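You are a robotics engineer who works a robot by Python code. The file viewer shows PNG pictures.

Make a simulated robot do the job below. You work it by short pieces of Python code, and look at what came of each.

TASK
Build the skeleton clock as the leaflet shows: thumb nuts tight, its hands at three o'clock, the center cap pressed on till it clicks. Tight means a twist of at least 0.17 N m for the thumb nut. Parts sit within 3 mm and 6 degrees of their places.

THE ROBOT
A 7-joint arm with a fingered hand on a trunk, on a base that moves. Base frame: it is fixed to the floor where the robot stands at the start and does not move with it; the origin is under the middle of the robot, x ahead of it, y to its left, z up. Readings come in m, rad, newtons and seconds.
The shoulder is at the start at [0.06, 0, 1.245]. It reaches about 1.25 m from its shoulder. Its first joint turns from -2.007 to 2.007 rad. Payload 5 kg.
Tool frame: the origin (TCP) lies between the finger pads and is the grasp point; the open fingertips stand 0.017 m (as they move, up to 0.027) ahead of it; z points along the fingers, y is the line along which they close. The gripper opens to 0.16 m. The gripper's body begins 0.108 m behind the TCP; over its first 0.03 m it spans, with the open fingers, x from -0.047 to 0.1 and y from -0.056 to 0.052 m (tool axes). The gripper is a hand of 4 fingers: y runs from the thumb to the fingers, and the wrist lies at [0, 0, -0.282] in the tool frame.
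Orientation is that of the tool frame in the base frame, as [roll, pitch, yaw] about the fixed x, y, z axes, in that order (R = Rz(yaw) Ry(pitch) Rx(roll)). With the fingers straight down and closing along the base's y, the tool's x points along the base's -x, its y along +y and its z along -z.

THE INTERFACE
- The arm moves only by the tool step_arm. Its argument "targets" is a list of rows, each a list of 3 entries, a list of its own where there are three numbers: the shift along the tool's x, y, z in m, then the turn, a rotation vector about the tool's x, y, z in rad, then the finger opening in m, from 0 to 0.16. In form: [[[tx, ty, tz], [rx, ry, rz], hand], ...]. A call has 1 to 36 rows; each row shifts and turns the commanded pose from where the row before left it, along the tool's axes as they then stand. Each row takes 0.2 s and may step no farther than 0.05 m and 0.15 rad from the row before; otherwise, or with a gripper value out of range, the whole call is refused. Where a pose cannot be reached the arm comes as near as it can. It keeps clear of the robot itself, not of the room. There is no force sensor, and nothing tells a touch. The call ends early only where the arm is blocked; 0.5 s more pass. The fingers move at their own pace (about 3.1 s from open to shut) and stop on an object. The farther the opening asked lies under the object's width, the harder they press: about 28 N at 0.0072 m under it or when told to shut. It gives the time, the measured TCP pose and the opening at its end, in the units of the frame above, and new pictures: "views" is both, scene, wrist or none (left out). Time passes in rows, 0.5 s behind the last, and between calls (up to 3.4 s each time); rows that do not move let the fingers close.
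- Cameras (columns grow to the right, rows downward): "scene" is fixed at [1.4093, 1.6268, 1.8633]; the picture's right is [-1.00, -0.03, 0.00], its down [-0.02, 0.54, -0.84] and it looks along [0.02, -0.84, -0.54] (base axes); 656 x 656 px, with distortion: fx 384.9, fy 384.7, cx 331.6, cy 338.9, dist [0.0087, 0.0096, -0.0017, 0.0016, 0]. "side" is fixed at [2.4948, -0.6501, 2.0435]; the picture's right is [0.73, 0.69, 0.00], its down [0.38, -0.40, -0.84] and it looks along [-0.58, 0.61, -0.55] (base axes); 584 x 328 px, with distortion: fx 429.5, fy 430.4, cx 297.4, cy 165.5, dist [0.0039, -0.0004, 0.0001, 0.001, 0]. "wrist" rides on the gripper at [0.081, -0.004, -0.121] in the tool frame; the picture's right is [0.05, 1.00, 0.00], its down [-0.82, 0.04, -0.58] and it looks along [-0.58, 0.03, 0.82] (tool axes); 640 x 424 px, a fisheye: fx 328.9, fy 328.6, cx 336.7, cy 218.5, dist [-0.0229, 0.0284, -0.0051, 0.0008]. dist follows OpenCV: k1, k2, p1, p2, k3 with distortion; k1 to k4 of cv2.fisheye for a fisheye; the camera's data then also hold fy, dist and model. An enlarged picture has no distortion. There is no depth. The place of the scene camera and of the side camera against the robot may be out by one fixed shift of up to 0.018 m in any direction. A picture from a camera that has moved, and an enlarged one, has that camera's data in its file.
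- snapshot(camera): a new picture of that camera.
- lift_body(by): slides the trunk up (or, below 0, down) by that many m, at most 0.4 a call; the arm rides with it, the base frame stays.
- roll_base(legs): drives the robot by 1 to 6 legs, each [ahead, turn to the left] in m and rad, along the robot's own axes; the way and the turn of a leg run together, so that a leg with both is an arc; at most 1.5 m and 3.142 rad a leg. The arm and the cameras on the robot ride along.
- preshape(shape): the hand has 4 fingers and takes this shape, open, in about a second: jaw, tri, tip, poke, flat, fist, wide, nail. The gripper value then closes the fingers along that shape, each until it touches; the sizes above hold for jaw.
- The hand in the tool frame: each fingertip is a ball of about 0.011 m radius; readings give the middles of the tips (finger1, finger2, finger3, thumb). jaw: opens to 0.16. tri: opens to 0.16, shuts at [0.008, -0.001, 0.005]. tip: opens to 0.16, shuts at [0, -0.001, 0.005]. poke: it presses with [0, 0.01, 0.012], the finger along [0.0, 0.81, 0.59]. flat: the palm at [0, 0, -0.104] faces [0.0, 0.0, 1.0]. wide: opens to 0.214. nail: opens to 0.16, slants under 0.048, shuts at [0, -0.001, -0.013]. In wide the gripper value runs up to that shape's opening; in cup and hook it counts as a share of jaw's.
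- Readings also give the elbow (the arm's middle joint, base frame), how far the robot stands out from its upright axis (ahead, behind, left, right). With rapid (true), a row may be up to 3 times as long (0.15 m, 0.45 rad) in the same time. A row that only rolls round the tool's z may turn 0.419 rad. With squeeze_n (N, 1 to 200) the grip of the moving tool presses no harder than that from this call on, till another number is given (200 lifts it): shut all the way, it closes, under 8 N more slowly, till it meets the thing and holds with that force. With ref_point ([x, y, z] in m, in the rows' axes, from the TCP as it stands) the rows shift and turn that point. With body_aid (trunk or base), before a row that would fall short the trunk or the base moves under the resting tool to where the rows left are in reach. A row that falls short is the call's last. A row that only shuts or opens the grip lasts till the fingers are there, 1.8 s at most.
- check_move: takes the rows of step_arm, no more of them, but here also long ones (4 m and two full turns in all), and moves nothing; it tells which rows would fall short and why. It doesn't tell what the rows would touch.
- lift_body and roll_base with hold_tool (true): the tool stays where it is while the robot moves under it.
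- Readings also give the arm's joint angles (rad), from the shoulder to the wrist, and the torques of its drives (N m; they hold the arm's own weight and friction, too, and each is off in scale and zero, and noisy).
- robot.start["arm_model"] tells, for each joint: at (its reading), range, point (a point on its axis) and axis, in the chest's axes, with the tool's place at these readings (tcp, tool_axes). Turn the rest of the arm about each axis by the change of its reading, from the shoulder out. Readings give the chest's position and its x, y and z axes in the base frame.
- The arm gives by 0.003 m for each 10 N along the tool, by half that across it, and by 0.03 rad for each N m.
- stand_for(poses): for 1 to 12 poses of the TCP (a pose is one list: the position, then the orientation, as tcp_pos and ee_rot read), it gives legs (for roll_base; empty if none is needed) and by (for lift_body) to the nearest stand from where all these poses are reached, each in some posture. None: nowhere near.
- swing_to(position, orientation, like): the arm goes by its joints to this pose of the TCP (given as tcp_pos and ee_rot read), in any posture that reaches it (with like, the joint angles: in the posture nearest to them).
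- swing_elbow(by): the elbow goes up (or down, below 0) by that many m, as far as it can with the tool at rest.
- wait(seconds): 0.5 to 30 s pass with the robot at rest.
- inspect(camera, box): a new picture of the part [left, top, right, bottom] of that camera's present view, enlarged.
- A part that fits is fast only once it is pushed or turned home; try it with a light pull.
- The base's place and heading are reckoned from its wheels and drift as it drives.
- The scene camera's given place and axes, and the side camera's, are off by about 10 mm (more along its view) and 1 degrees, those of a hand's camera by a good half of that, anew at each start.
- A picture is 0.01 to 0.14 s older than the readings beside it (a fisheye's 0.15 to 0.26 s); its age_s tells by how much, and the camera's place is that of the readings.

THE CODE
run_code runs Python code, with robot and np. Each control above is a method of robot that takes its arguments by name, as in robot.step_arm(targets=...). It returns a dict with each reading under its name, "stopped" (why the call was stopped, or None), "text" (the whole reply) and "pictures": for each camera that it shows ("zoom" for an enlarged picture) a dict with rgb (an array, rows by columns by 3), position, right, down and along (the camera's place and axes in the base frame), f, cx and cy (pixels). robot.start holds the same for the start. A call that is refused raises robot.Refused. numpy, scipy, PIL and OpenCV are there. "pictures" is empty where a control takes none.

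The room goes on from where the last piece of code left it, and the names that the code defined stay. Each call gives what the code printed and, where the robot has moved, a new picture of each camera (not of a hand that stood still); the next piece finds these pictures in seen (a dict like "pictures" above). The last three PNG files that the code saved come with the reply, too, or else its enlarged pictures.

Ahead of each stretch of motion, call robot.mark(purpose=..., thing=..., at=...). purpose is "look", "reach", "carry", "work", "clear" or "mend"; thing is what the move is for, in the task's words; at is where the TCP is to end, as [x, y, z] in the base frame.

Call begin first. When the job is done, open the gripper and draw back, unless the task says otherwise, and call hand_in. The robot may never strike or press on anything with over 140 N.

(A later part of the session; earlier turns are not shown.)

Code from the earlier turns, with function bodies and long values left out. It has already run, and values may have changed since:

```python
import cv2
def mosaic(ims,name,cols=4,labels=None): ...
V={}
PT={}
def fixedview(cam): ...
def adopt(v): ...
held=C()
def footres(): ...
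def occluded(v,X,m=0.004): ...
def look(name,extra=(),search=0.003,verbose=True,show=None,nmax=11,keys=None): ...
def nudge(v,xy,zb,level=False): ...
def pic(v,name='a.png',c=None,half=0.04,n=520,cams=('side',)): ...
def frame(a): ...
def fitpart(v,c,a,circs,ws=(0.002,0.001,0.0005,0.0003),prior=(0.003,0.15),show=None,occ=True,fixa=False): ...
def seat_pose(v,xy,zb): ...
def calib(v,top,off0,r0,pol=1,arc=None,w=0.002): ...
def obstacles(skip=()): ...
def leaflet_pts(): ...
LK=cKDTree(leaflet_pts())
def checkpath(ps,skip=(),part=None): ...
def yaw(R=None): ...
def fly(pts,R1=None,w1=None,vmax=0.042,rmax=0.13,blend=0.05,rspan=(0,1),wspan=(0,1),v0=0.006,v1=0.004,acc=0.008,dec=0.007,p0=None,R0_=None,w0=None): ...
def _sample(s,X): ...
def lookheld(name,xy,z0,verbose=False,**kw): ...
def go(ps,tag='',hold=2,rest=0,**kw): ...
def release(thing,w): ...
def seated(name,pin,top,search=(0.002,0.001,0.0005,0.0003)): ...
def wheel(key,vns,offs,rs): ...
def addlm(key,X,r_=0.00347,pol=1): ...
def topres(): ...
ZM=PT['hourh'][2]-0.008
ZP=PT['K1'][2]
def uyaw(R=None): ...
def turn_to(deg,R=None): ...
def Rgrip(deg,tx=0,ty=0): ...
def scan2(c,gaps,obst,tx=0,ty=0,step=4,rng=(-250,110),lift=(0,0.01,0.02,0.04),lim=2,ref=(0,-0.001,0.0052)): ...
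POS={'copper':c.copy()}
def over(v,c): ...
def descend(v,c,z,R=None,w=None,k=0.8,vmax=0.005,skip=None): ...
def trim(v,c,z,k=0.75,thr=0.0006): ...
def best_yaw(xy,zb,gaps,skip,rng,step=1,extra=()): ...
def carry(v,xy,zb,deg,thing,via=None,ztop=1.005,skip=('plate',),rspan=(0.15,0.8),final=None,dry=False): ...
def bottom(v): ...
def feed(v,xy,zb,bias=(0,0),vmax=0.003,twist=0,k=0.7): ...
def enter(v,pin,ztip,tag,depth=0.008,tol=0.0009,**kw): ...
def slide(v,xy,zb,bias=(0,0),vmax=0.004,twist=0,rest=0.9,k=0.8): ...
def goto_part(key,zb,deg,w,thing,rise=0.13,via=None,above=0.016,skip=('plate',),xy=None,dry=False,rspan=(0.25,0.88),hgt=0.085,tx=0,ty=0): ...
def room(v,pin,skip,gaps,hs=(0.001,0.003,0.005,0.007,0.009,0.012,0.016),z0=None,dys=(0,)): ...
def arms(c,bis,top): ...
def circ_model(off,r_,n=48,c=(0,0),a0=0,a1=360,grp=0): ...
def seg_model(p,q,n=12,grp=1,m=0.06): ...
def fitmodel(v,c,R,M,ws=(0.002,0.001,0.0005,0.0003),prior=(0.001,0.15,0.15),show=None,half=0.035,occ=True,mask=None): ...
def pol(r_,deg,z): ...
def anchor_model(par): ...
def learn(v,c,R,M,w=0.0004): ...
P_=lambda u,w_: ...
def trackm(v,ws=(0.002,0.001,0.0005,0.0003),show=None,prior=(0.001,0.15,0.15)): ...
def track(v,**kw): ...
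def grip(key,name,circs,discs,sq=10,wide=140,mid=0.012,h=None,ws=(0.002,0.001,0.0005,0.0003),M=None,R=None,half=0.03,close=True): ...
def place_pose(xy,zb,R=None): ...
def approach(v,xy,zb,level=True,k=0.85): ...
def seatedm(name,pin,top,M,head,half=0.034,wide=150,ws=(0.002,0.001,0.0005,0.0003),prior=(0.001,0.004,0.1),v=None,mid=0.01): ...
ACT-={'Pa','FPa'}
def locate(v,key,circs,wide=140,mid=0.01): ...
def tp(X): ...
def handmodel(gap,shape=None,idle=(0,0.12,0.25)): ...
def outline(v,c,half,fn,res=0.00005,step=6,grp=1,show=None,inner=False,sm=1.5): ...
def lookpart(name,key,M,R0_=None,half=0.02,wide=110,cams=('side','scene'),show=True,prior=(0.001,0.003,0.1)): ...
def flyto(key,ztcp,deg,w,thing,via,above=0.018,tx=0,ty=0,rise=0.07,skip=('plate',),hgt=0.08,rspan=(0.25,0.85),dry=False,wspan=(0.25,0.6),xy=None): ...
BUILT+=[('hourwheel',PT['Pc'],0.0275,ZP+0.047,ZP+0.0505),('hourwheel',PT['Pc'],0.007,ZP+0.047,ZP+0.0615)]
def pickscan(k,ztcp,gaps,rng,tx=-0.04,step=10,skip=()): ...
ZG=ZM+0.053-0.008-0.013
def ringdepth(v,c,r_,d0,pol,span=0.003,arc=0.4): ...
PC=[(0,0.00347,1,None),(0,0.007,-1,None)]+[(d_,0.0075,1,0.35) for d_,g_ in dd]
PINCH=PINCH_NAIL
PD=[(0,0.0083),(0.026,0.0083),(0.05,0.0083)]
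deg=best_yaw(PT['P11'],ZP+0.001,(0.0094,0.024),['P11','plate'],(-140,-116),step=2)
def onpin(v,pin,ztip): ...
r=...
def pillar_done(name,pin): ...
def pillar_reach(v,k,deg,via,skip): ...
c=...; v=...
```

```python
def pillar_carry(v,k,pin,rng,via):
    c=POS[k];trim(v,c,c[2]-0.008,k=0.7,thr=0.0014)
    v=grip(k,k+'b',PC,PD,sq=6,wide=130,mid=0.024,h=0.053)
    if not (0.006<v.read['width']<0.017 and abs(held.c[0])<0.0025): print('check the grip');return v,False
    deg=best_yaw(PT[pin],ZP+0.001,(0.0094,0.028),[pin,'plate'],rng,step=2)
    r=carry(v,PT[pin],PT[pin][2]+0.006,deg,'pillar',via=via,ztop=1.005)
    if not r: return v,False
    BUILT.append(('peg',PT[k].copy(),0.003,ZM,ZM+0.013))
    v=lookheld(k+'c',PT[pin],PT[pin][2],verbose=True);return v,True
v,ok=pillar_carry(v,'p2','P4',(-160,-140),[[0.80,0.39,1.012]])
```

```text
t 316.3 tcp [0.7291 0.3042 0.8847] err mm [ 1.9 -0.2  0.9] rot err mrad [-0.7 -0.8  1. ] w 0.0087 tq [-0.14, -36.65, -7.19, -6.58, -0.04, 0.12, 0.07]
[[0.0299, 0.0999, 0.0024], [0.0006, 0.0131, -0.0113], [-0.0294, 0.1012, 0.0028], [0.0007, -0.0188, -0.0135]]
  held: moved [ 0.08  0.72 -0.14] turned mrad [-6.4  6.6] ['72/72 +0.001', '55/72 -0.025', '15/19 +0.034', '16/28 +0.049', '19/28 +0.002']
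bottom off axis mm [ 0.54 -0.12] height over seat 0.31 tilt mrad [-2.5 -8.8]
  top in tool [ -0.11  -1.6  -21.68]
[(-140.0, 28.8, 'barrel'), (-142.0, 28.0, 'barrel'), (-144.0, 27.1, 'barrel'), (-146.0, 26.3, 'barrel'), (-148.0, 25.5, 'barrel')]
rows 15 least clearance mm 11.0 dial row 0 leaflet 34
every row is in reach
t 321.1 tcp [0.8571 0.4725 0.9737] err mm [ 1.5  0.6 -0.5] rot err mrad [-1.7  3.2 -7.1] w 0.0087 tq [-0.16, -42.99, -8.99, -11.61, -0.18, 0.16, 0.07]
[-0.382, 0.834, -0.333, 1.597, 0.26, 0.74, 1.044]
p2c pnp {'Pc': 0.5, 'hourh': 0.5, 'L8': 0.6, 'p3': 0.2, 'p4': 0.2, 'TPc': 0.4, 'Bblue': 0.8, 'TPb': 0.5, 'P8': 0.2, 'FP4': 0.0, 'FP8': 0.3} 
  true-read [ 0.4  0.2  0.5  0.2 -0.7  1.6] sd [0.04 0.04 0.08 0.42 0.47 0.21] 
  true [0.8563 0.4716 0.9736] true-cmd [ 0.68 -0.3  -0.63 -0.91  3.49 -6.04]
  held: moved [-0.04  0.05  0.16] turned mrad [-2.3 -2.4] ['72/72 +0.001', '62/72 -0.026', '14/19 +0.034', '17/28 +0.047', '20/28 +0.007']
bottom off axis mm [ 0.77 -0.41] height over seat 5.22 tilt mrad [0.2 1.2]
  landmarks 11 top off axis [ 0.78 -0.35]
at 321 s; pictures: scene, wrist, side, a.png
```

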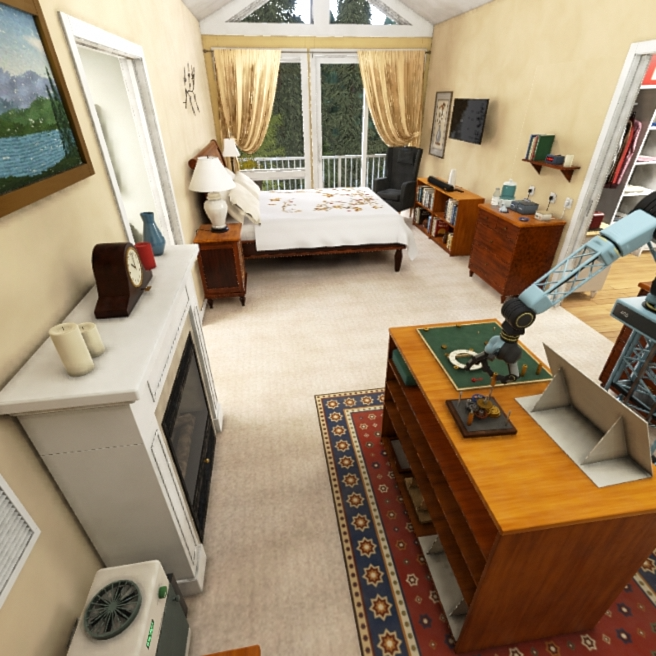

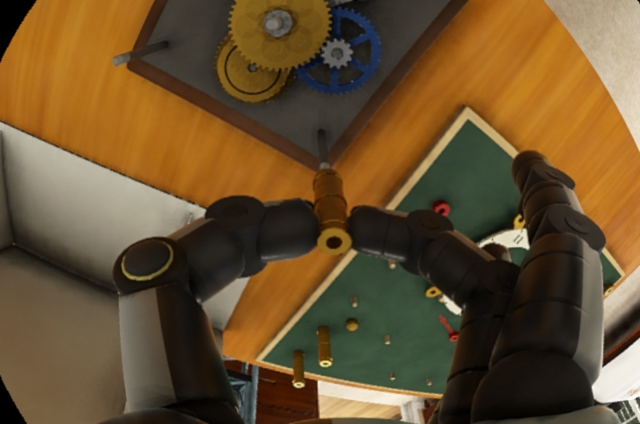

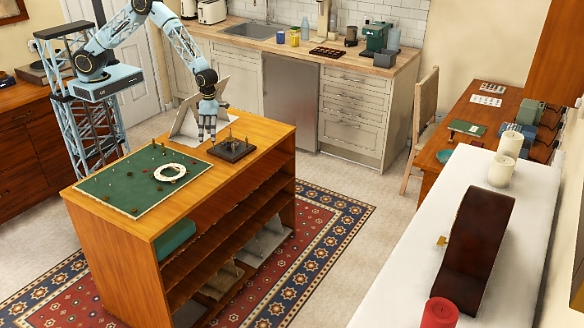

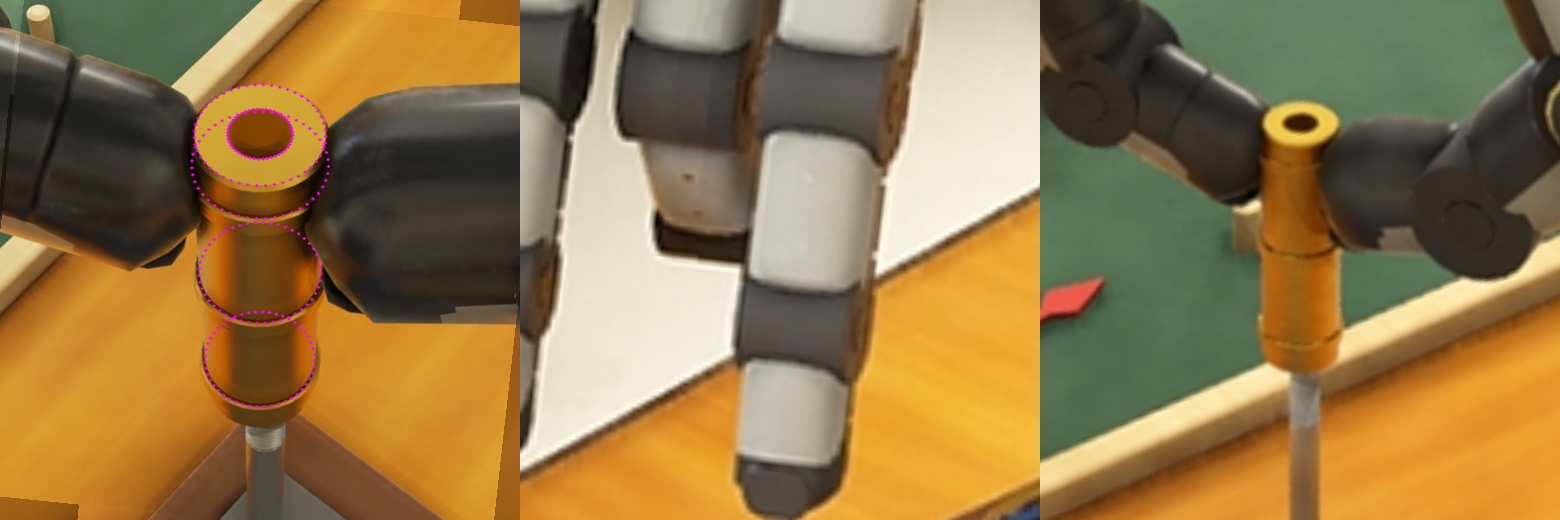

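```python
def pillar_set(v,k,pin):
    v=enter(v,pin,PT[pin][2],k+'d',depth=0.012)
    if not onpin(v,pin,PT[pin][2]): print('not on');return v,False
    r=slide(v,PT[pin],ZP+0.001,vmax=0.007,rest=0.6)
    if r['stopped']: return v,False
    v,c=pillar_done(k+'e',pin);return v,abs(c[2]-ZP-0.0545)<0.0018
v,ok=pillar_set(v,'p2','P4');print(ok)
pickscan('p3',ZG,(0.011,0.034),(-220,-120),tx=-0.07);pickscan('p4',ZG,(0.011,0.034),(-220,-120),tx=-0.07)
print(LK.data.min(0),LK.data.max(0),len(LK.data))
```

```text
t 323.4 tcp [0.8558 0.4732 0.971 ] err mm [0.2 1.2 0.1] rot err mrad [ 0.7  1.  -1. ] w 0.0087 tq [-0.32, -42.96, -9.19, -11.62, -0.18, 0.17, 0.11]
  held: moved [-0.11 -0.02  0.17] turned mrad [-0.6 -0.4] ['72/72 +0.002', '64/72 -0.023', '14/19 +0.032', '18/28 +0.035', '20/28 +0.017']
bottom off axis mm [0.12 0.39] height over seat 2.96 tilt mrad [-0.4  1.2]
  landmarks 11 top off axis [0.1  0.45]
t 326.2 tcp [0.8566 0.4712 0.9566] err mm [ 1.  -1.   0.1] rot err mrad [ 0.8  0.9 -1.2] w 0.0087 tq [-0.25, -43.11, -8.98, -11.3, -0.13, 0.14, 0.1]
  held: moved [-0.02  0.01  0.07] turned mrad [1.5 1.1] ['72/72 +0.002', '60/72 -0.026', '14/18 +0.036', '16/28 +0.040', '21/28 +0.012']
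bottom off axis mm [ 0.66 -0.06] height over seat -11.6 tilt mrad [0.9 1.4]
  landmarks 9 top off axis [0.7  0.01]
t 329.4 tcp [0.8556 0.4727 0.8992] err mm [-0.2  0.7 -0.4] rot err mrad [ 0.8  1.5 -0. ] w 0.0087 tq [-0.54, -42.74, -7.67, -8.82, -0.04, 0.45, 0.1]
t 331.6 tcp [0.8527 0.4738 0.8979] err mm [-3.1  1.8 -1.7] rot err mrad [-0.7  0.3  0. ] w 0.0288 tq [-0.17, -44.09, -8.97, -10.32, -0.15, 0.12, 0.08]
let go: top off axis [-0.42  0.31] top over plate 54.15 bottom 1.15 tilt [ 0.  -1.9] ['30/72 +0.022', '43/72 -0.034', '19/28 +0.024', '20/28 +0.044', '17/28 -0.004']
True
p3 [(-220, 13, 'p4', 46), (-210, 23, 'p4', 42), (-200, 34, 'p4', 41), (-190, 24, 'peg', 44), (-180, 14, 'peg', 49), (-170, 13, 'peg', 45), (-160, 20, 'peg', 39), (-150, 17, 'peg', 37), (-140, 12, 'peg', 39), (-130, 16, 'peg', 41), (-120, 23, 'p4', 41)]
p4 [(-220, 21, 'p3', 57), (-210, 30, 'p3', 50), (-200, 37, 'p3', 41), (-190, 43, 'p3', 35), (-180, 47, 'p3', 32), (-170, 50, 'p3', 35), (-160, 36, 'peg', 41), (-150, 24, 'peg', 49), (-140, 19, 'peg', 51), (-130, 25, 'peg', 38), (-120, 15, 'p3', 28)]
[0.4475 0.3873 0.8422] [0.6872 0.8312 1.1158] 850
at 332 s; pictures: scene, wrist, side, a.png
```

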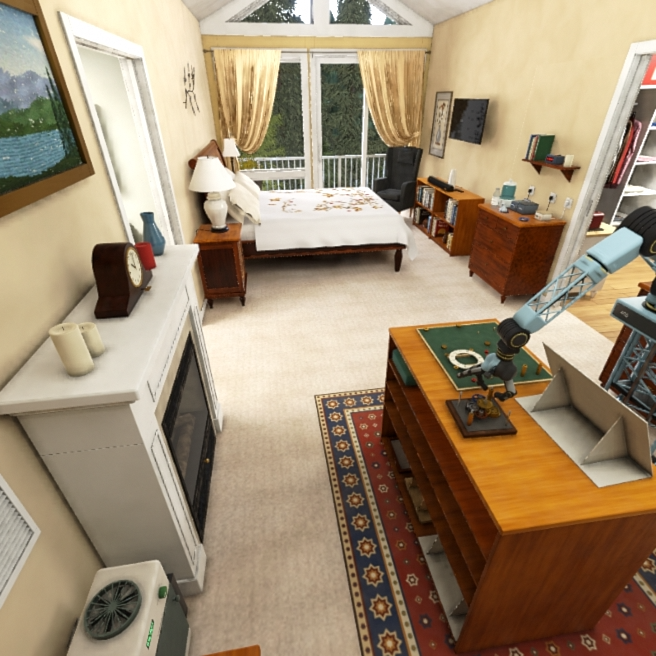

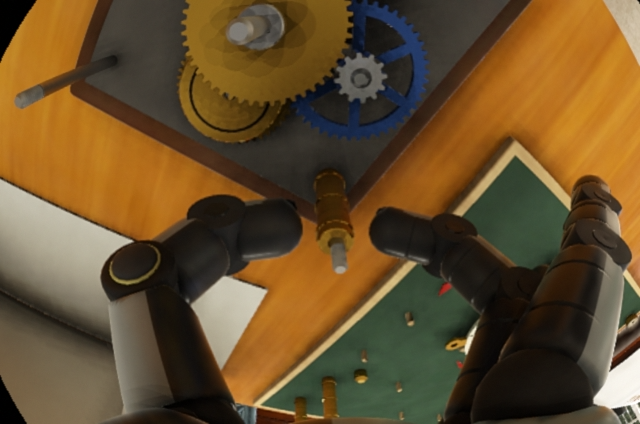

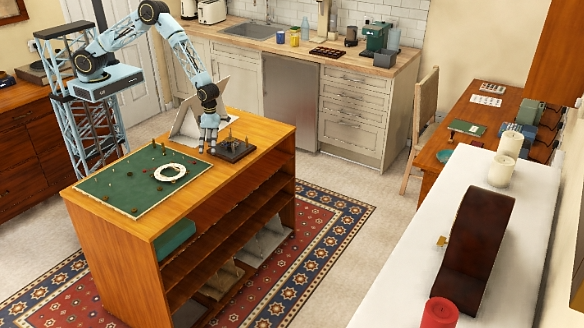

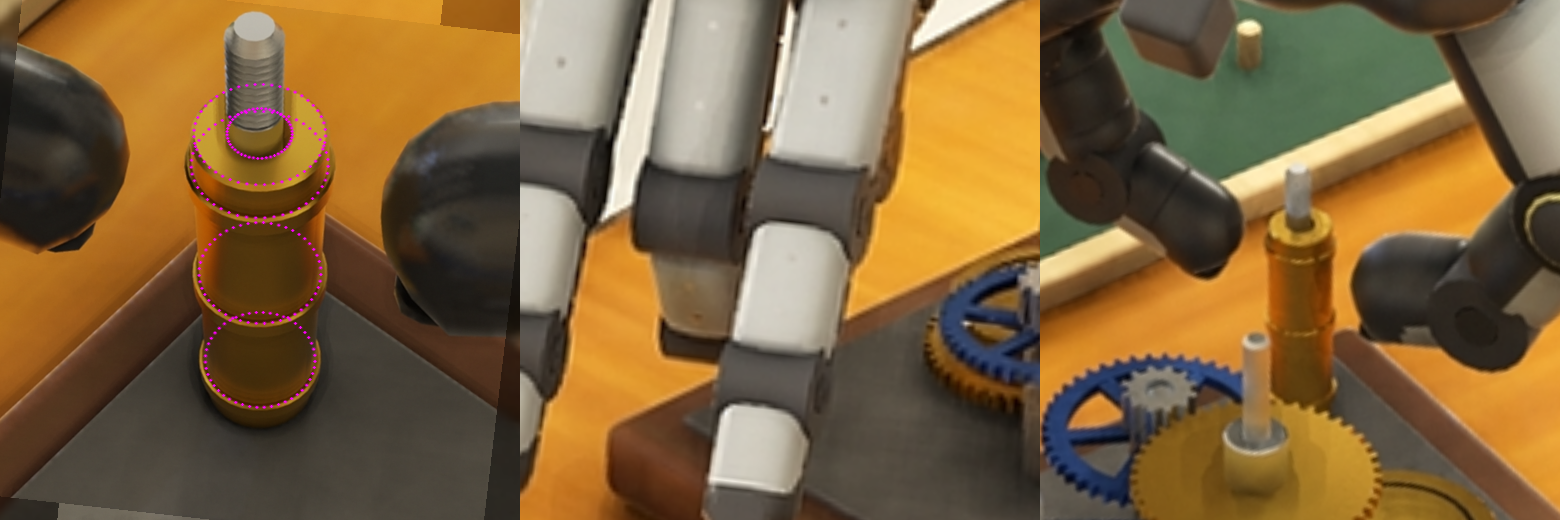

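```python
def lkclear(ps):
    bl=9
    for p,R,w in ps:
        H=handmodel(min(max(w,0.008),0.15))[0];H=np.concatenate([H,[[0,0,z,0.05,1] for z in(-0.17,-0.22,-0.28)]]);bl=min(bl,(LK.query(H[:,:3]@R.T+p)[0]-H[:,3]).min())
    return bl
adopt(v)
flyto('p3',ZG,-200,0.034,'pillar',[[0.78,0.31,0.975]],above=0.0012,tx=-0.07,rise=0.075,skip=('plate','P4','pilP4'),hgt=0.06,dry=True)
v,c=None,None
r=flyto('p3',ZG,-200,0.034,'pillar',[[0.78,0.31,0.975]],above=0.0012,tx=-0.07,rise=0.075,skip=('plate','P4','pilP4'),hgt=0.06,dry=True)
R=Rgrip(-200,-0.07);g=np.r_[PT['p3'][:2]-(R@PINCH)[:2],ZG]
for dz in (0,0.03,0.06,0.09,0.12): print(dz,round(lkclear([(g+[0,0,dz],R,0.034)])*1e3),round(lkclear([(g+[0.01,-0.02,dz],R,0.034)])*1e3))
```

```text
rows 17 least clearance mm 6.9 p3 row 15 leaflet 42
every row is in reach
rows 17 least clearance mm 6.9 p3 row 15 leaflet 42
every row is in reach
0 42 64
0.03 44 65
0.06 50 68
0.09 49 71
0.12 45 67
at 332 s; pictures: scene, wrist, side
```

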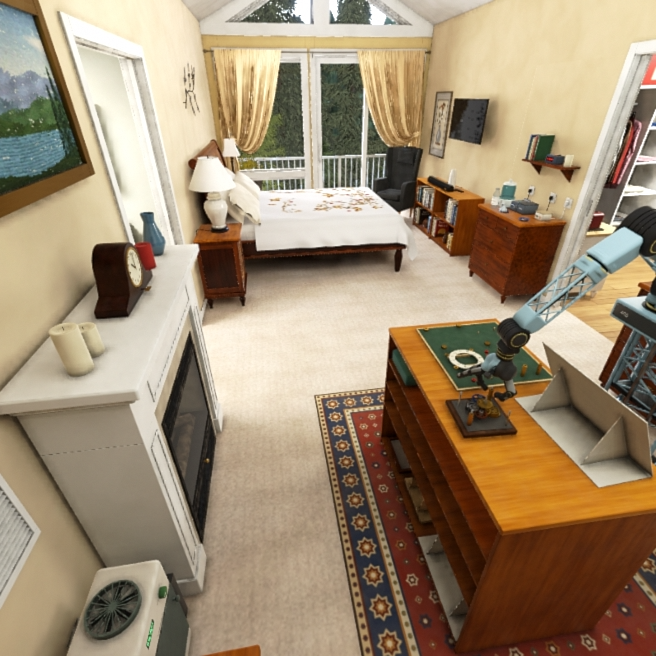

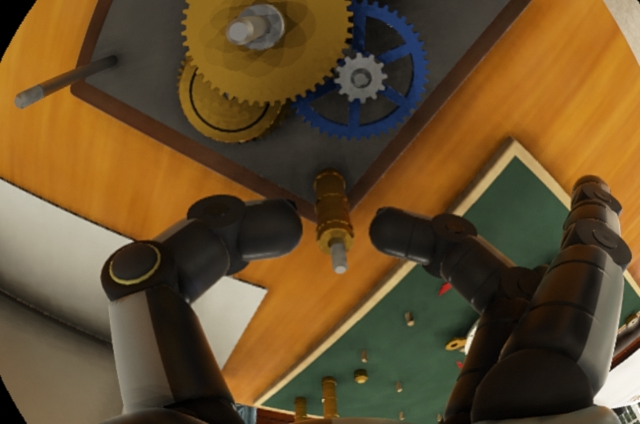

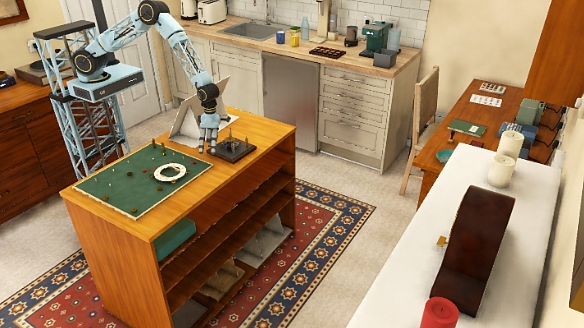

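```python
v,c=pillar_reach(V['p2e'],'p3',-200,[[0.78,0.31,0.98]],('plate','P4','pilP4'))
if v is not None:
    v,ok=pillar_carry(v,'p3','P1',(-214,-200),[[0.78,0.31,1.012]])
```

```text
rows 17 least clearance mm 6.9 p3 row 15 leaflet 42
every row is in reach
t 336.8 tcp [0.6552 0.2898 0.8853] err mm [-0.2 -1.6  0.2] rot err mrad [1.7 0.5 2.1] w 0.0327 tq [-0.26, -33.26, -8.92, -4.83, -0.08, 0.21, 0.09]
[-0.291, 0.752, -0.403, 2.192, 0.665, 0.353, 1.464]
[ 0.23 -0.06  0.29] [-0. -2.] ['72/72 -0.016', '32/72 -0.014', '20/28 +0.016', '18/28 +0.059', '21/28 +0.006'] 2
part off the pinch (tool x,y) mm [-0.63 -2.6 ] pinch over top -6.75 balls (read) over top [-5.7 -8.3] tilt [-24.1 -63.6]
t 337.9 tcp [0.657  0.2912 0.8843] err mm [1.5 0.6 0. ] rot err mrad [-0.5  0.2 -0.6] w 0.0327 tq [-0.08, -33.48, -8.83, -4.85, -0.09, 0.22, 0.09]
t 340.4 tcp [0.657  0.2912 0.8841] err mm [ 1.5  0.6 -0.2] rot err mrad [-0.5  0.2 -0.6] w 0.01 tq [-0.1, -33.63, -9.02, -4.88, -0.05, 0.22, 0.11]
[[0.0298, 0.0992, 0.0029], [0.0002, 0.0122, -0.0124], [-0.0298, 0.0986, 0.0016], [-0.0004, -0.02, -0.0139]]
  held: moved [-0.01 -1.24 -0.38] turned mrad [ -7.3 -18.4] ['72/72 -0.001', '48/72 -0.021', '15/19 +0.005', '19/28 +0.046', '18/28 +0.029']
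bottom off axis mm [0.46 0.14] height over seat 0.55 tilt mrad [-0.6 19.8]
  top in tool [ -0.6   -2.18 -21.6 ]
[(-214.0, 17.9, 'anchor'), (-212.0, 17.4, 'anchor'), (-210.0, 17.0, 'anchor'), (-208.0, 16.5, 'anchor'), (-206.0, 16.0, 'anchor')]
rows 20 least clearance mm 27.1 mat row 0 leaflet 43
every row is in reach
t 346.3 tcp [0.9769 0.5076 0.9753] err mm [0.6 0.7 1. ] rot err mrad [-4.1  1.6 -2.4] w 0.01 tq [-0.25, -50.49, -14.31, -11.82, -0.14, 0.32, 0.08]
[-0.414, 1.154, -0.627, 1.037, 0.59, 1.171, 2.206]
p3c pnp {'Pc': 0.4, 'hourh': 0.5, 'L11': 0.5, 'L8': 0.2, 'TPc': 0.5, 'P8': 1.0, 'FP8': 0.1} 
  true-read [-0.4 -0.  -0.  -0.2  1.   0.9] sd [0.13 0.15 0.11 0.56 0.8  0.53] 
  true [0.9759 0.5071 0.975 ] true-cmd [-0.35  0.22  0.68 -5.25  2.22 -2.23]
  held: moved [0.08 0.03 0.17] turned mrad [-6.   5.1] ['72/72 +0.001', '48/72 -0.026', '16/19 +0.018', '17/28 +0.062', '20/28 +0.030']
bottom off axis mm [0.04 0.02] height over seat 6.49 tilt mrad [-5.7  4.3]
  landmarks 7 top off axis [-0.26  0.25]
at 346 s; pictures: scene, wrist, side, b.png, a.png
```

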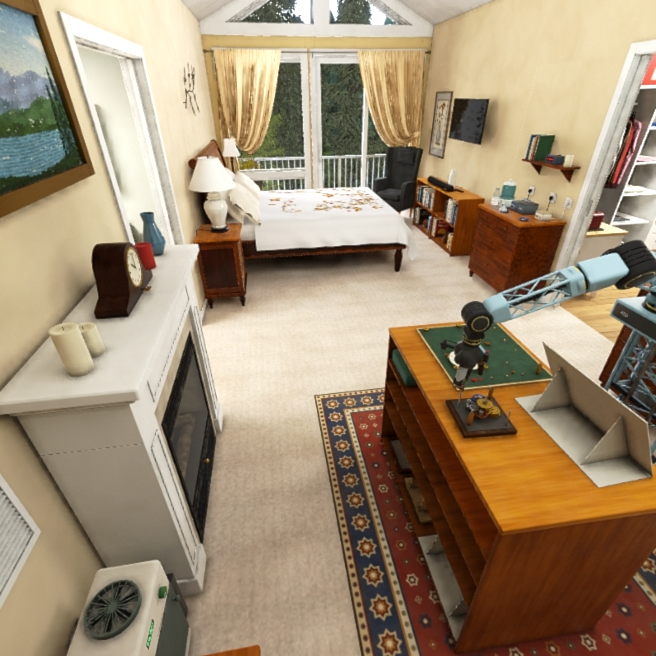

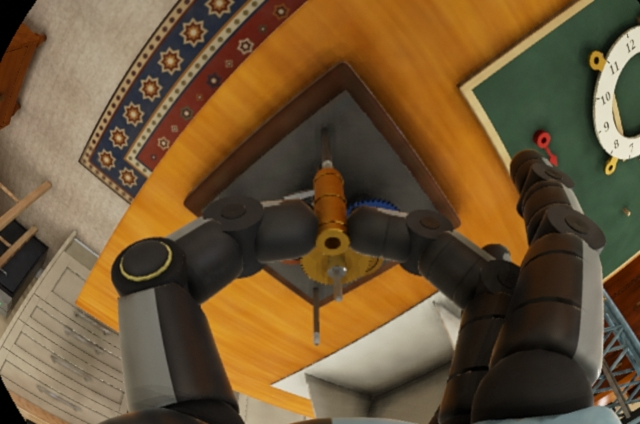

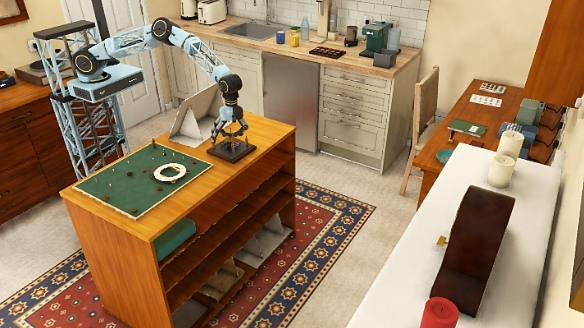

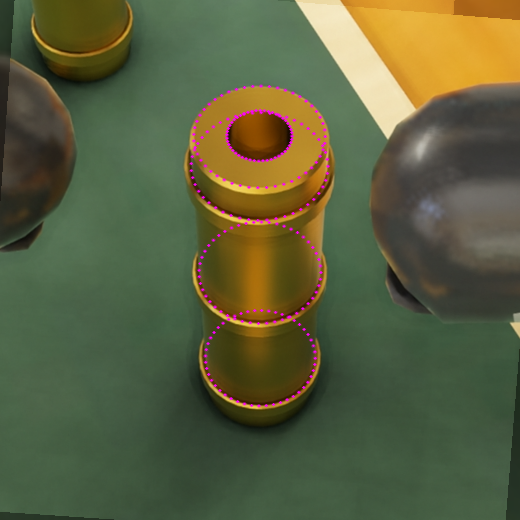

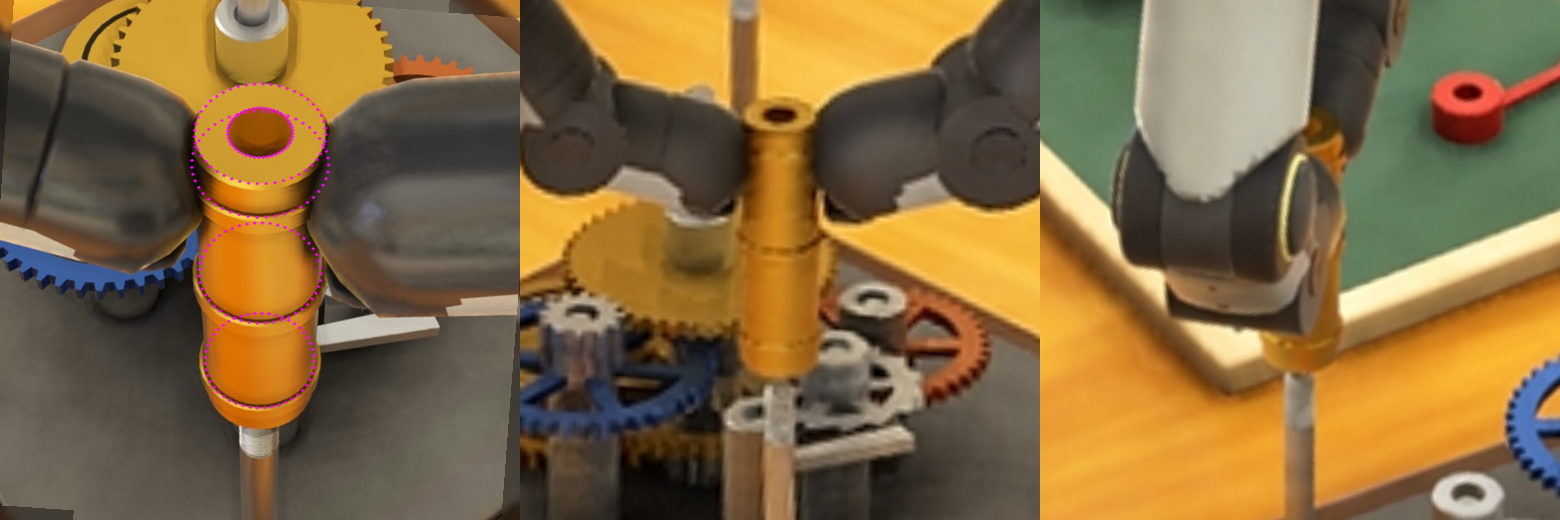

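```python
r=feed(v,PT['P1'],PT['P1'][2]-0.011);v=lookheld('p3d',PT['P1'],PT['P1'][2])
if onpin(v,'P1',PT['P1'][2]):
    r=slide(v,PT['P1'],ZP+0.0012,vmax=0.007,rest=0.6)
    v,c=pillar_done('p3e','P1')
print(v.read['elbow'],v.read['joint angles'],v.read['chest position'])
def armclear(rd):
    p=np.array(rd['tcp_pos']);w=p+[0,0,0.282];e=np.array(rd['elbow']);X=e+(w-e)*np.linspace(0,1,30)[:,None];return LK.query(X)[0].min()
print('forearm axis to leaflet',armclear(v.read),[round(armclear(V[k].read),3) for k in ('q6','p2e','p3a')],[V[k].read['elbow'] for k in ('q6','p2e','p3a')])
```

```text
t 349.3 tcp [0.9754 0.509  0.9562] err mm [-0.5  1.9 -1.3] rot err mrad [ 1.2 -0.6 -0.1] w 0.01 tq [-0.2, -50.91, -14.17, -11.74, -0.12, 0.31, 0.1]
  drop FP1 8.9
  held: moved [-0.48  0.04 -1.12] turned mrad [-34.7  -6.2] ['72/72 +0.002', '42/72 -0.025', '17/20 +0.006', '19/28 +0.034', '20/28 +0.031']
bottom off axis mm [0.48 0.39] height over seat -10.35 tilt mrad [-31.1  28.9]
  landmarks 9 top off axis [-1.17  1.92]
t 352.5 tcp [0.9764 0.5087 0.8989] err mm [0.3 1.5 0.4] rot err mrad [ 4.5  0.9 -1. ] w 0.01 tq [-1.71, -51.29, -11.66, -11.75, 0.59, 0.43, 0.08]
t 354.7 tcp [0.9763 0.5088 0.8987] err mm [0.2 1.6 0.2] rot err mrad [-0.7  2.1  1.1] w 0.029 tq [-0.28, -51.11, -13.85, -11.11, -0.19, 0.29, 0.07]
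let go: top off axis [0.67 0.26] top over plate 54.75 bottom 1.75 tilt [ 1.6 -1.8] ['41/72 +0.019', '26/72 -0.032', '22/28 +0.018', '21/28 +0.027', '20/28 +0.023']
[0.579, 0.4902, 1.3746] [-0.4, 1.239, -0.593, 1.025, 0.611, 1.091, 2.206] [0.0994, 0.2212, 1.2466]
forearm axis to leaflet 0.19347267075269522 [np.float64(0.206), np.float64(0.169), np.float64(0.146)] [[0.5706, 0.4876, 1.3946], [0.5322, 0.4517, 1.5093], [0.5022, 0.3952, 1.5843]]
at 355 s; pictures: scene, wrist, side, a.png
```

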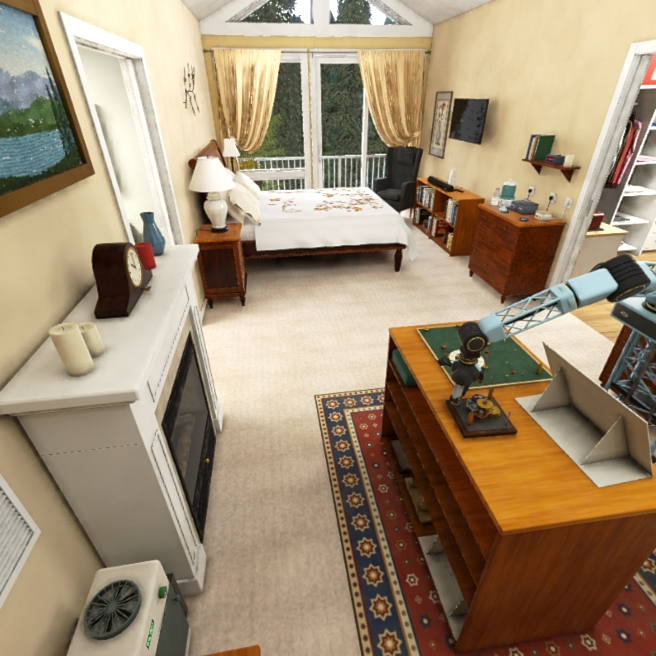

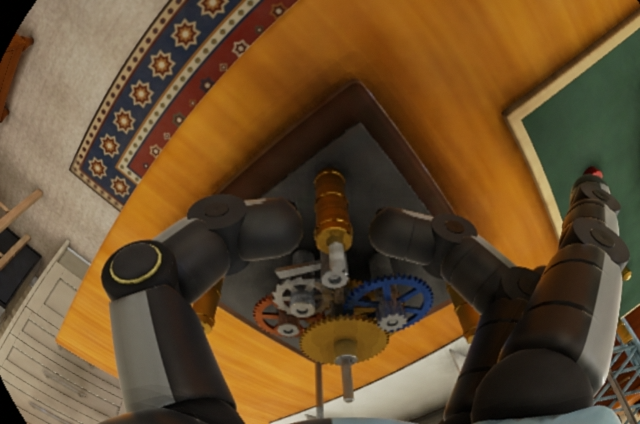

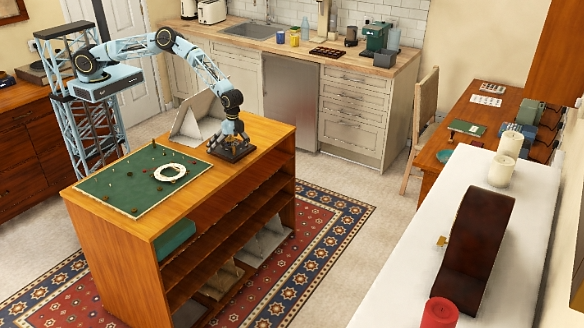

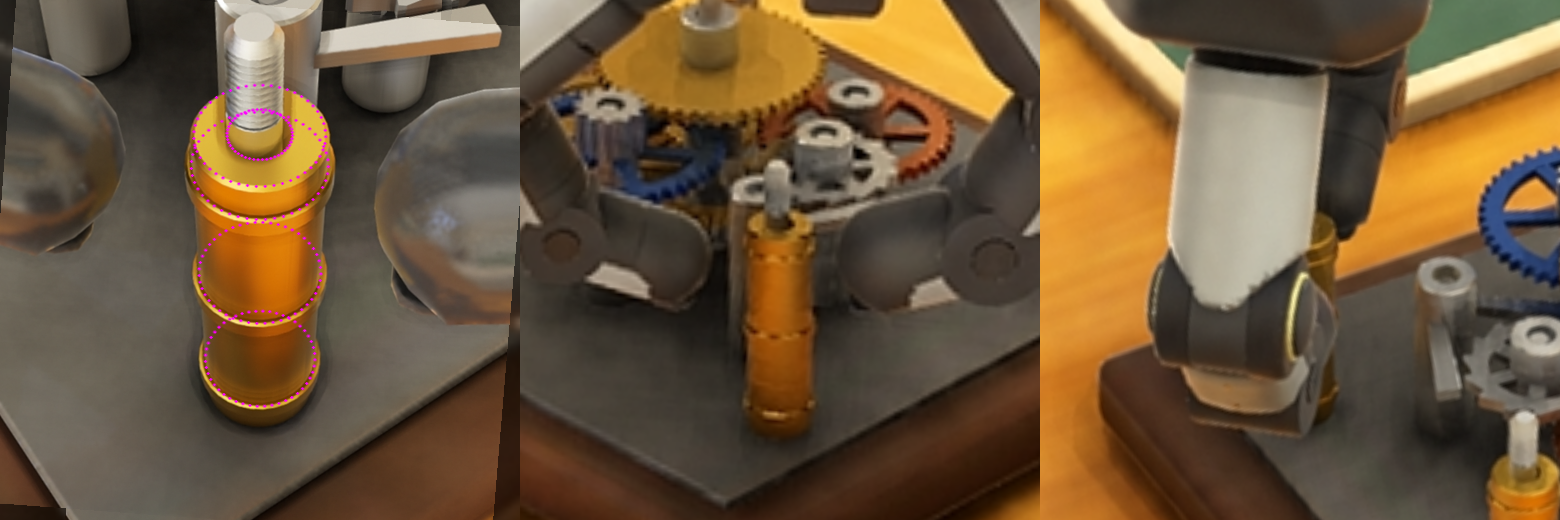

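```python
v,c=pillar_reach(v,'p4',-205,[[0.78,0.29,0.985]],('plate','P1','pilP1'))
if v is not None:
    v,ok=pillar_carry(v,'p4','P8',(-222,-214),[[0.80,0.30,1.012],[0.85,0.50,1.018]])
```

```text
rows 19 least clearance mm 6.9 p4 row 17 leaflet 45
every row is in reach
t 360.2 tcp [0.5885 0.2751 0.8833] err mm [ 2.  -2.9 -1.8] rot err mrad [ 5.7 -0.5 -0.7] w 0.031 tq [-0.14, -30.34, -7.2, -3.14, -0.06, 0.18, 0.09]
[-0.23, 0.7, -0.332, 2.351, 0.773, 0.227, 1.414]
[ 0.72 -0.24  0.88] [ 2. -2.] ['72/72 -0.020', '33/72 +0.012', '18/28 +0.020', '19/28 +0.014', '20/28 +0.028'] 1
part off the pinch (tool x,y) mm [-2.17 -1.61] pinch over top -10.25 balls (read) over top [-10.  -10.6] tilt [-28.4 -58.7]
t 361.5 tcp [0.5875 0.2772 0.883 ] err mm [-0.1  0.1 -1.8] rot err mrad [ 1.   0.7 -0.5] w 0.031 tq [-0.09, -30.39, -7.18, -3.12, -0.04, 0.2, 0.07]
t 364.0 tcp [0.5876 0.2772 0.8828] err mm [-0.   0.1 -2. ] rot err mrad [ 1.   0.7 -0.5] w 0.0093 tq [-0.3, -30.73, -7.11, -3.29, -0.03, 0.21, 0.1]
[[0.0303, 0.0985, 0.0034], [-0.0005, 0.0127, -0.0119], [-0.0298, 0.0992, 0.0019], [0.0004, -0.0202, -0.0146]]
  held: moved [-0.54  0.39  0.62] turned mrad [-12.3  -3.2] ['70/72 -0.000', '48/72 -0.025', '16/21 +0.006', '16/28 +0.035', '18/28 +0.034']
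bottom off axis mm [-0.15 -0.59] height over seat 0.22 tilt mrad [-9.8  8.1]
  top in tool [ -0.83  -1.78 -22.21]
[(-222.0, 37.7, 'mat'), (-220.0, 37.7, 'barrel'), (-218.0, 36.9, 'barrel'), (-216.0, 36.2, 'barrel'), (-214.0, 35.5, 'barrel')]
rows 23 least clearance mm 25.6 mat row 0 leaflet 52
every row is in reach
t 370.4 tcp [0.8313 0.6076 0.9758] err mm [-1.7  1.2  2.1] rot err mrad [0.  1.2 5.5] w 0.0092 tq [-0.2, -45.25, -15.73, -10.81, -0.15, 0.37, 0.09]
[-0.698, 1.005, -0.66, 1.407, 0.642, 1.025, 2.393]
p4c pnp {'Bcopper': 0.2, 'TPk': 0.4, 'FP8': 1.0} 
  true-read [-0.1  0.5  2.2  1.9  0.9 -3. ] sd [0.21 0.27 0.45 2.45 2.45 1.66] 
  true [0.8309 0.6073 0.978 ] true-cmd [-2.1   0.97  4.32  1.25  1.1   2.55]
  held: moved [-0.14  0.09  0.62] turned mrad [-10.6   5.2] ['72/72 +0.001', '35/72 -0.026', '16/20 +0.006', '18/27 +0.039', '18/27 +0.007']
bottom off axis mm [-1.74  0.85] height over seat 9.71 tilt mrad [-10.4   1.9]
  landmarks 3 top off axis [-2.29  0.95]
at 370 s; pictures: scene, wrist, side, b.png, a.png
```

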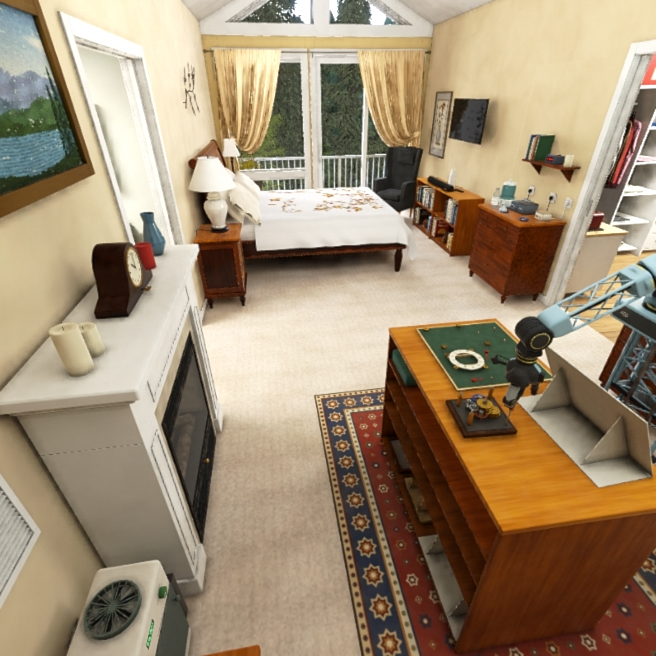

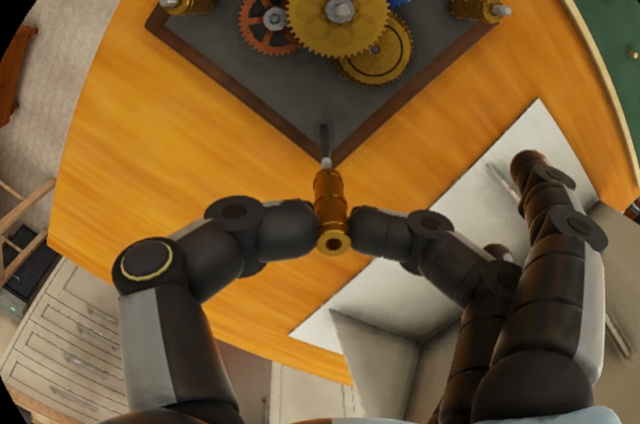

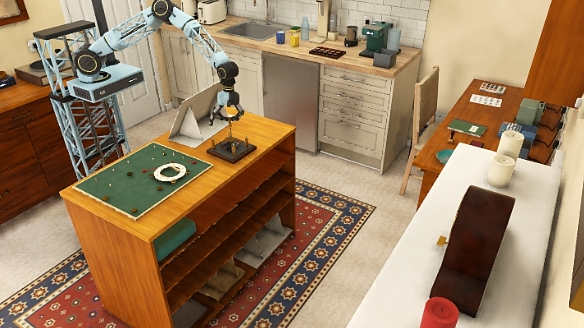

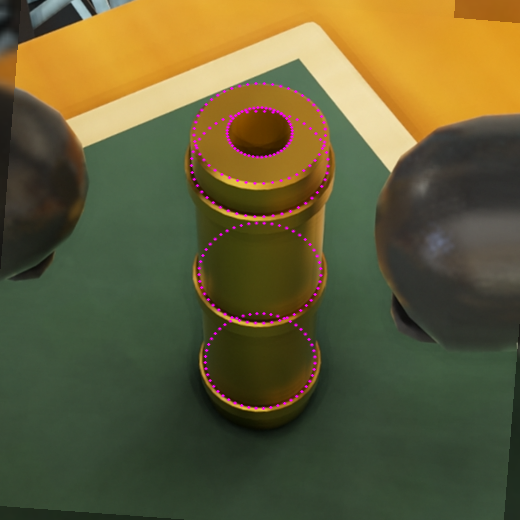

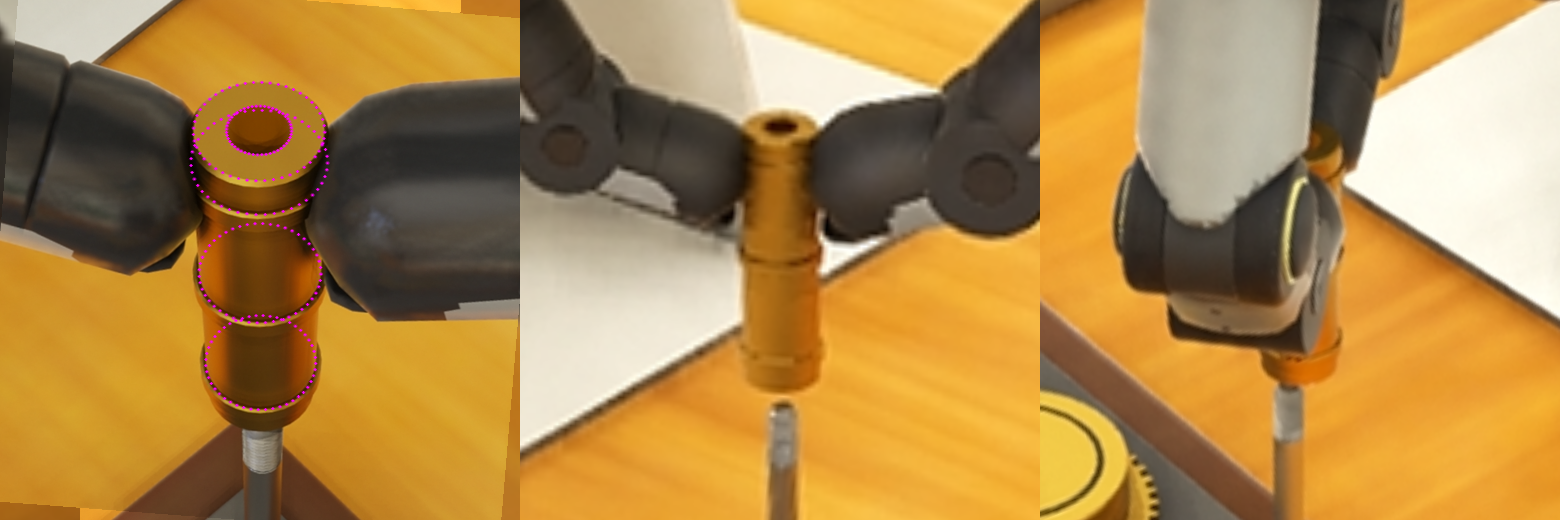

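```python
r=approach(v,PT['P8'],PT['P8'][2]+0.0032);v=lookheld('p4d',PT['P8'],PT['P8'][2],verbose=True)
ims=[]
for cam in ('side','scene'):
    f=fixedview(cam);f.shoot(PT['P8']);q=f.virt(PT['P8'],0.016,640);im=q['rgb'].copy();cv2.line(im,(320,0),(320,640),(255,0,255),1);ims.append(im)
ims.append(v.virt(PT['P8'],0.016,640))
mosaic(ims,'a.png',3)
```

```text
t 372.8 tcp [0.834  0.6062 0.9679] err mm [ 1.7 -0.4 -3.6] rot err mrad [-1.8 -2.1  3.9] w 0.0092 tq [-0.18, -45.52, -15.6, -10.77, -0.11, 0.34, 0.09]
  drop FP8 7.3
p4d pnp {'TPc': 0.0, 'P4': 0.0, 'Bcopper': 0.1, 'TPk': 0.1} 
  true-read [ 0.5  0.9 -0.1  0.3 -0.3  0.2] sd [0.1  0.08 0.2  1.35 1.46 0.7 ] 
  true [0.8331 0.607  0.9682] true-cmd [ 0.72  0.38 -3.23 -1.85 -0.74  4.21]
  held: moved [ 0.18  0.03 -0.26] turned mrad [1.1 1.1] ['72/72 +0.003', '35/72 -0.027', '16/21 +0.004', '17/28 +0.023', '19/28 +0.027']
bottom off axis mm [0.59 0.41] height over seat 0.22 tilt mrad [-11.    2.2]
  landmarks 4 top off axis [0.01 0.53]
at 373 s; pictures: scene, wrist, side, a.png
```

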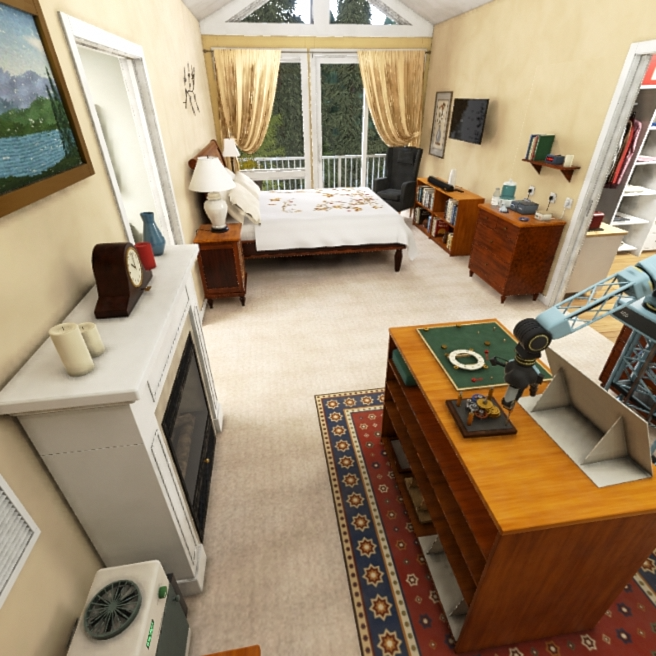

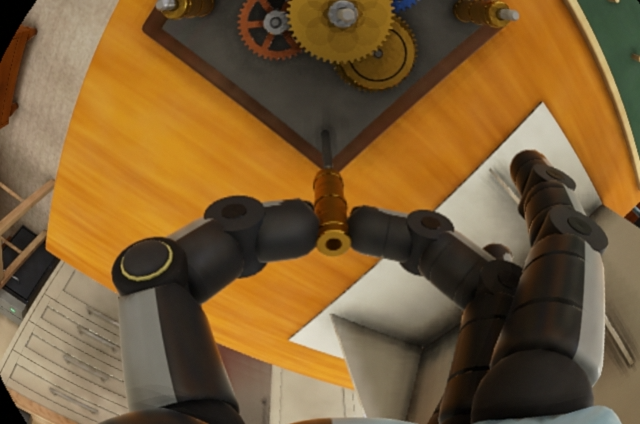

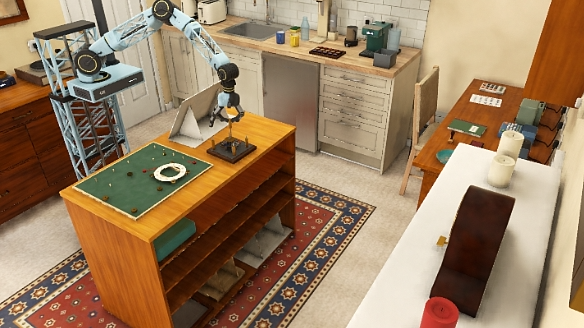

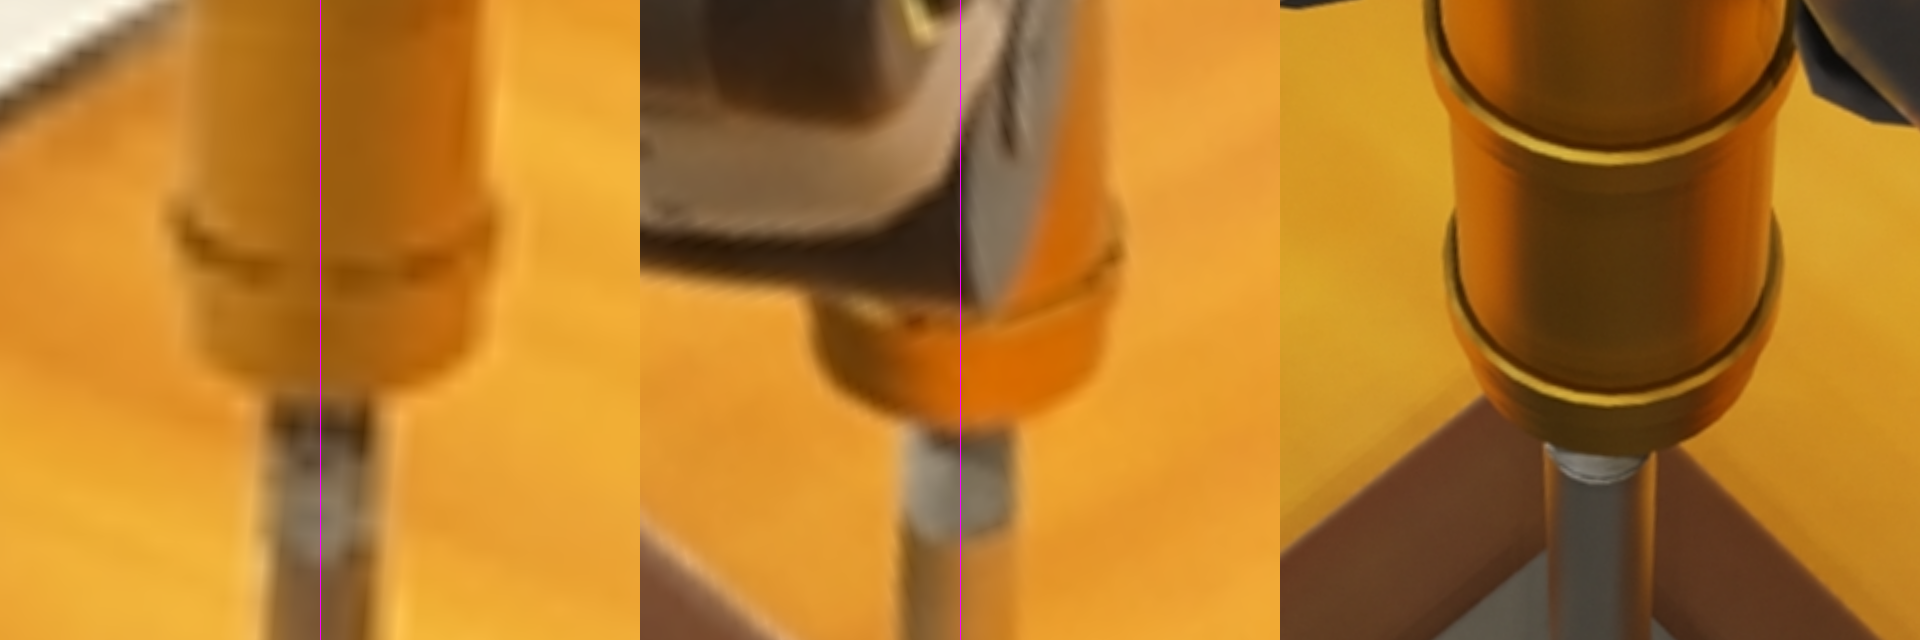

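```python
ACT.discard('FP8')
r=feed(v,PT['P8'],PT['P8'][2]-0.011,k=0.5);v=lookheld('p4e',PT['P8'],PT['P8'][2],verbose=True)
if onpin(v,'P8',PT['P8'][2]):
    r=slide(v,PT['P8'],ZP+0.0015,vmax=0.007,rest=0.6)
    v,c=pillar_done('p4f','P8')
```

```text
t 375.2 tcp [0.834  0.6074 0.9585] err mm [1.2 0.6 1.5] rot err mrad [-0.7 -0.7 -2.3] w 0.0092 tq [-0.23, -45.72, -15.66, -10.81, -0.09, 0.33, 0.09]
p4e pnp {'TPc': 0.1, 'P4': 0.0, 'Bcopper': 0.1, 'TPk': 0.2} 
  true-read [ 0.9  0.5 -0.6  0.3  0.2  0.4] sd [0.09 0.07 0.19 1.33 1.45 0.69] 
  true [0.8339 0.6075 0.9578] true-cmd [ 1.14  0.69  0.74 -0.43  0.79 -0.12]
  held: moved [-0.15 -0.18  0.31] turned mrad [ -1.3 -21.7] ['72/72 +0.001', '33/72 -0.028', '17/20 +0.002', '18/28 +0.039', '20/28 +0.019']
bottom off axis mm [0.69 0.2 ] height over seat -10.58 tilt mrad [ 3.2 19.7]
  landmarks 4 top off axis [0.87 1.25]
t 378.6 tcp [0.8331 0.6076 0.8987] err mm [-0.1  1.  -1.1] rot err mrad [-0.3 -1.5 -0.2] w 0.0096 tq [-0.21, -46.52, -15.28, -10.52, 0.03, 0.1, 0.1]
t 380.8 tcp [0.8334 0.6077 0.8985] err mm [ 0.2  1.1 -1.3] rot err mrad [-0.3 -1.5 -0.2] w 0.0281 tq [-0.16, -46.39, -15.08, -9.62, -0.12, 0.35, 0.09]
let go: top off axis [0.48 0.41] top over plate 54.22 bottom 1.22 tilt [-1.7 -0.6] ['40/72 +0.005', '33/72 -0.022', '20/28 +0.020', '18/28 +0.028', '21/28 +0.006']
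at 381 s; pictures: scene, wrist, side, a.png
```

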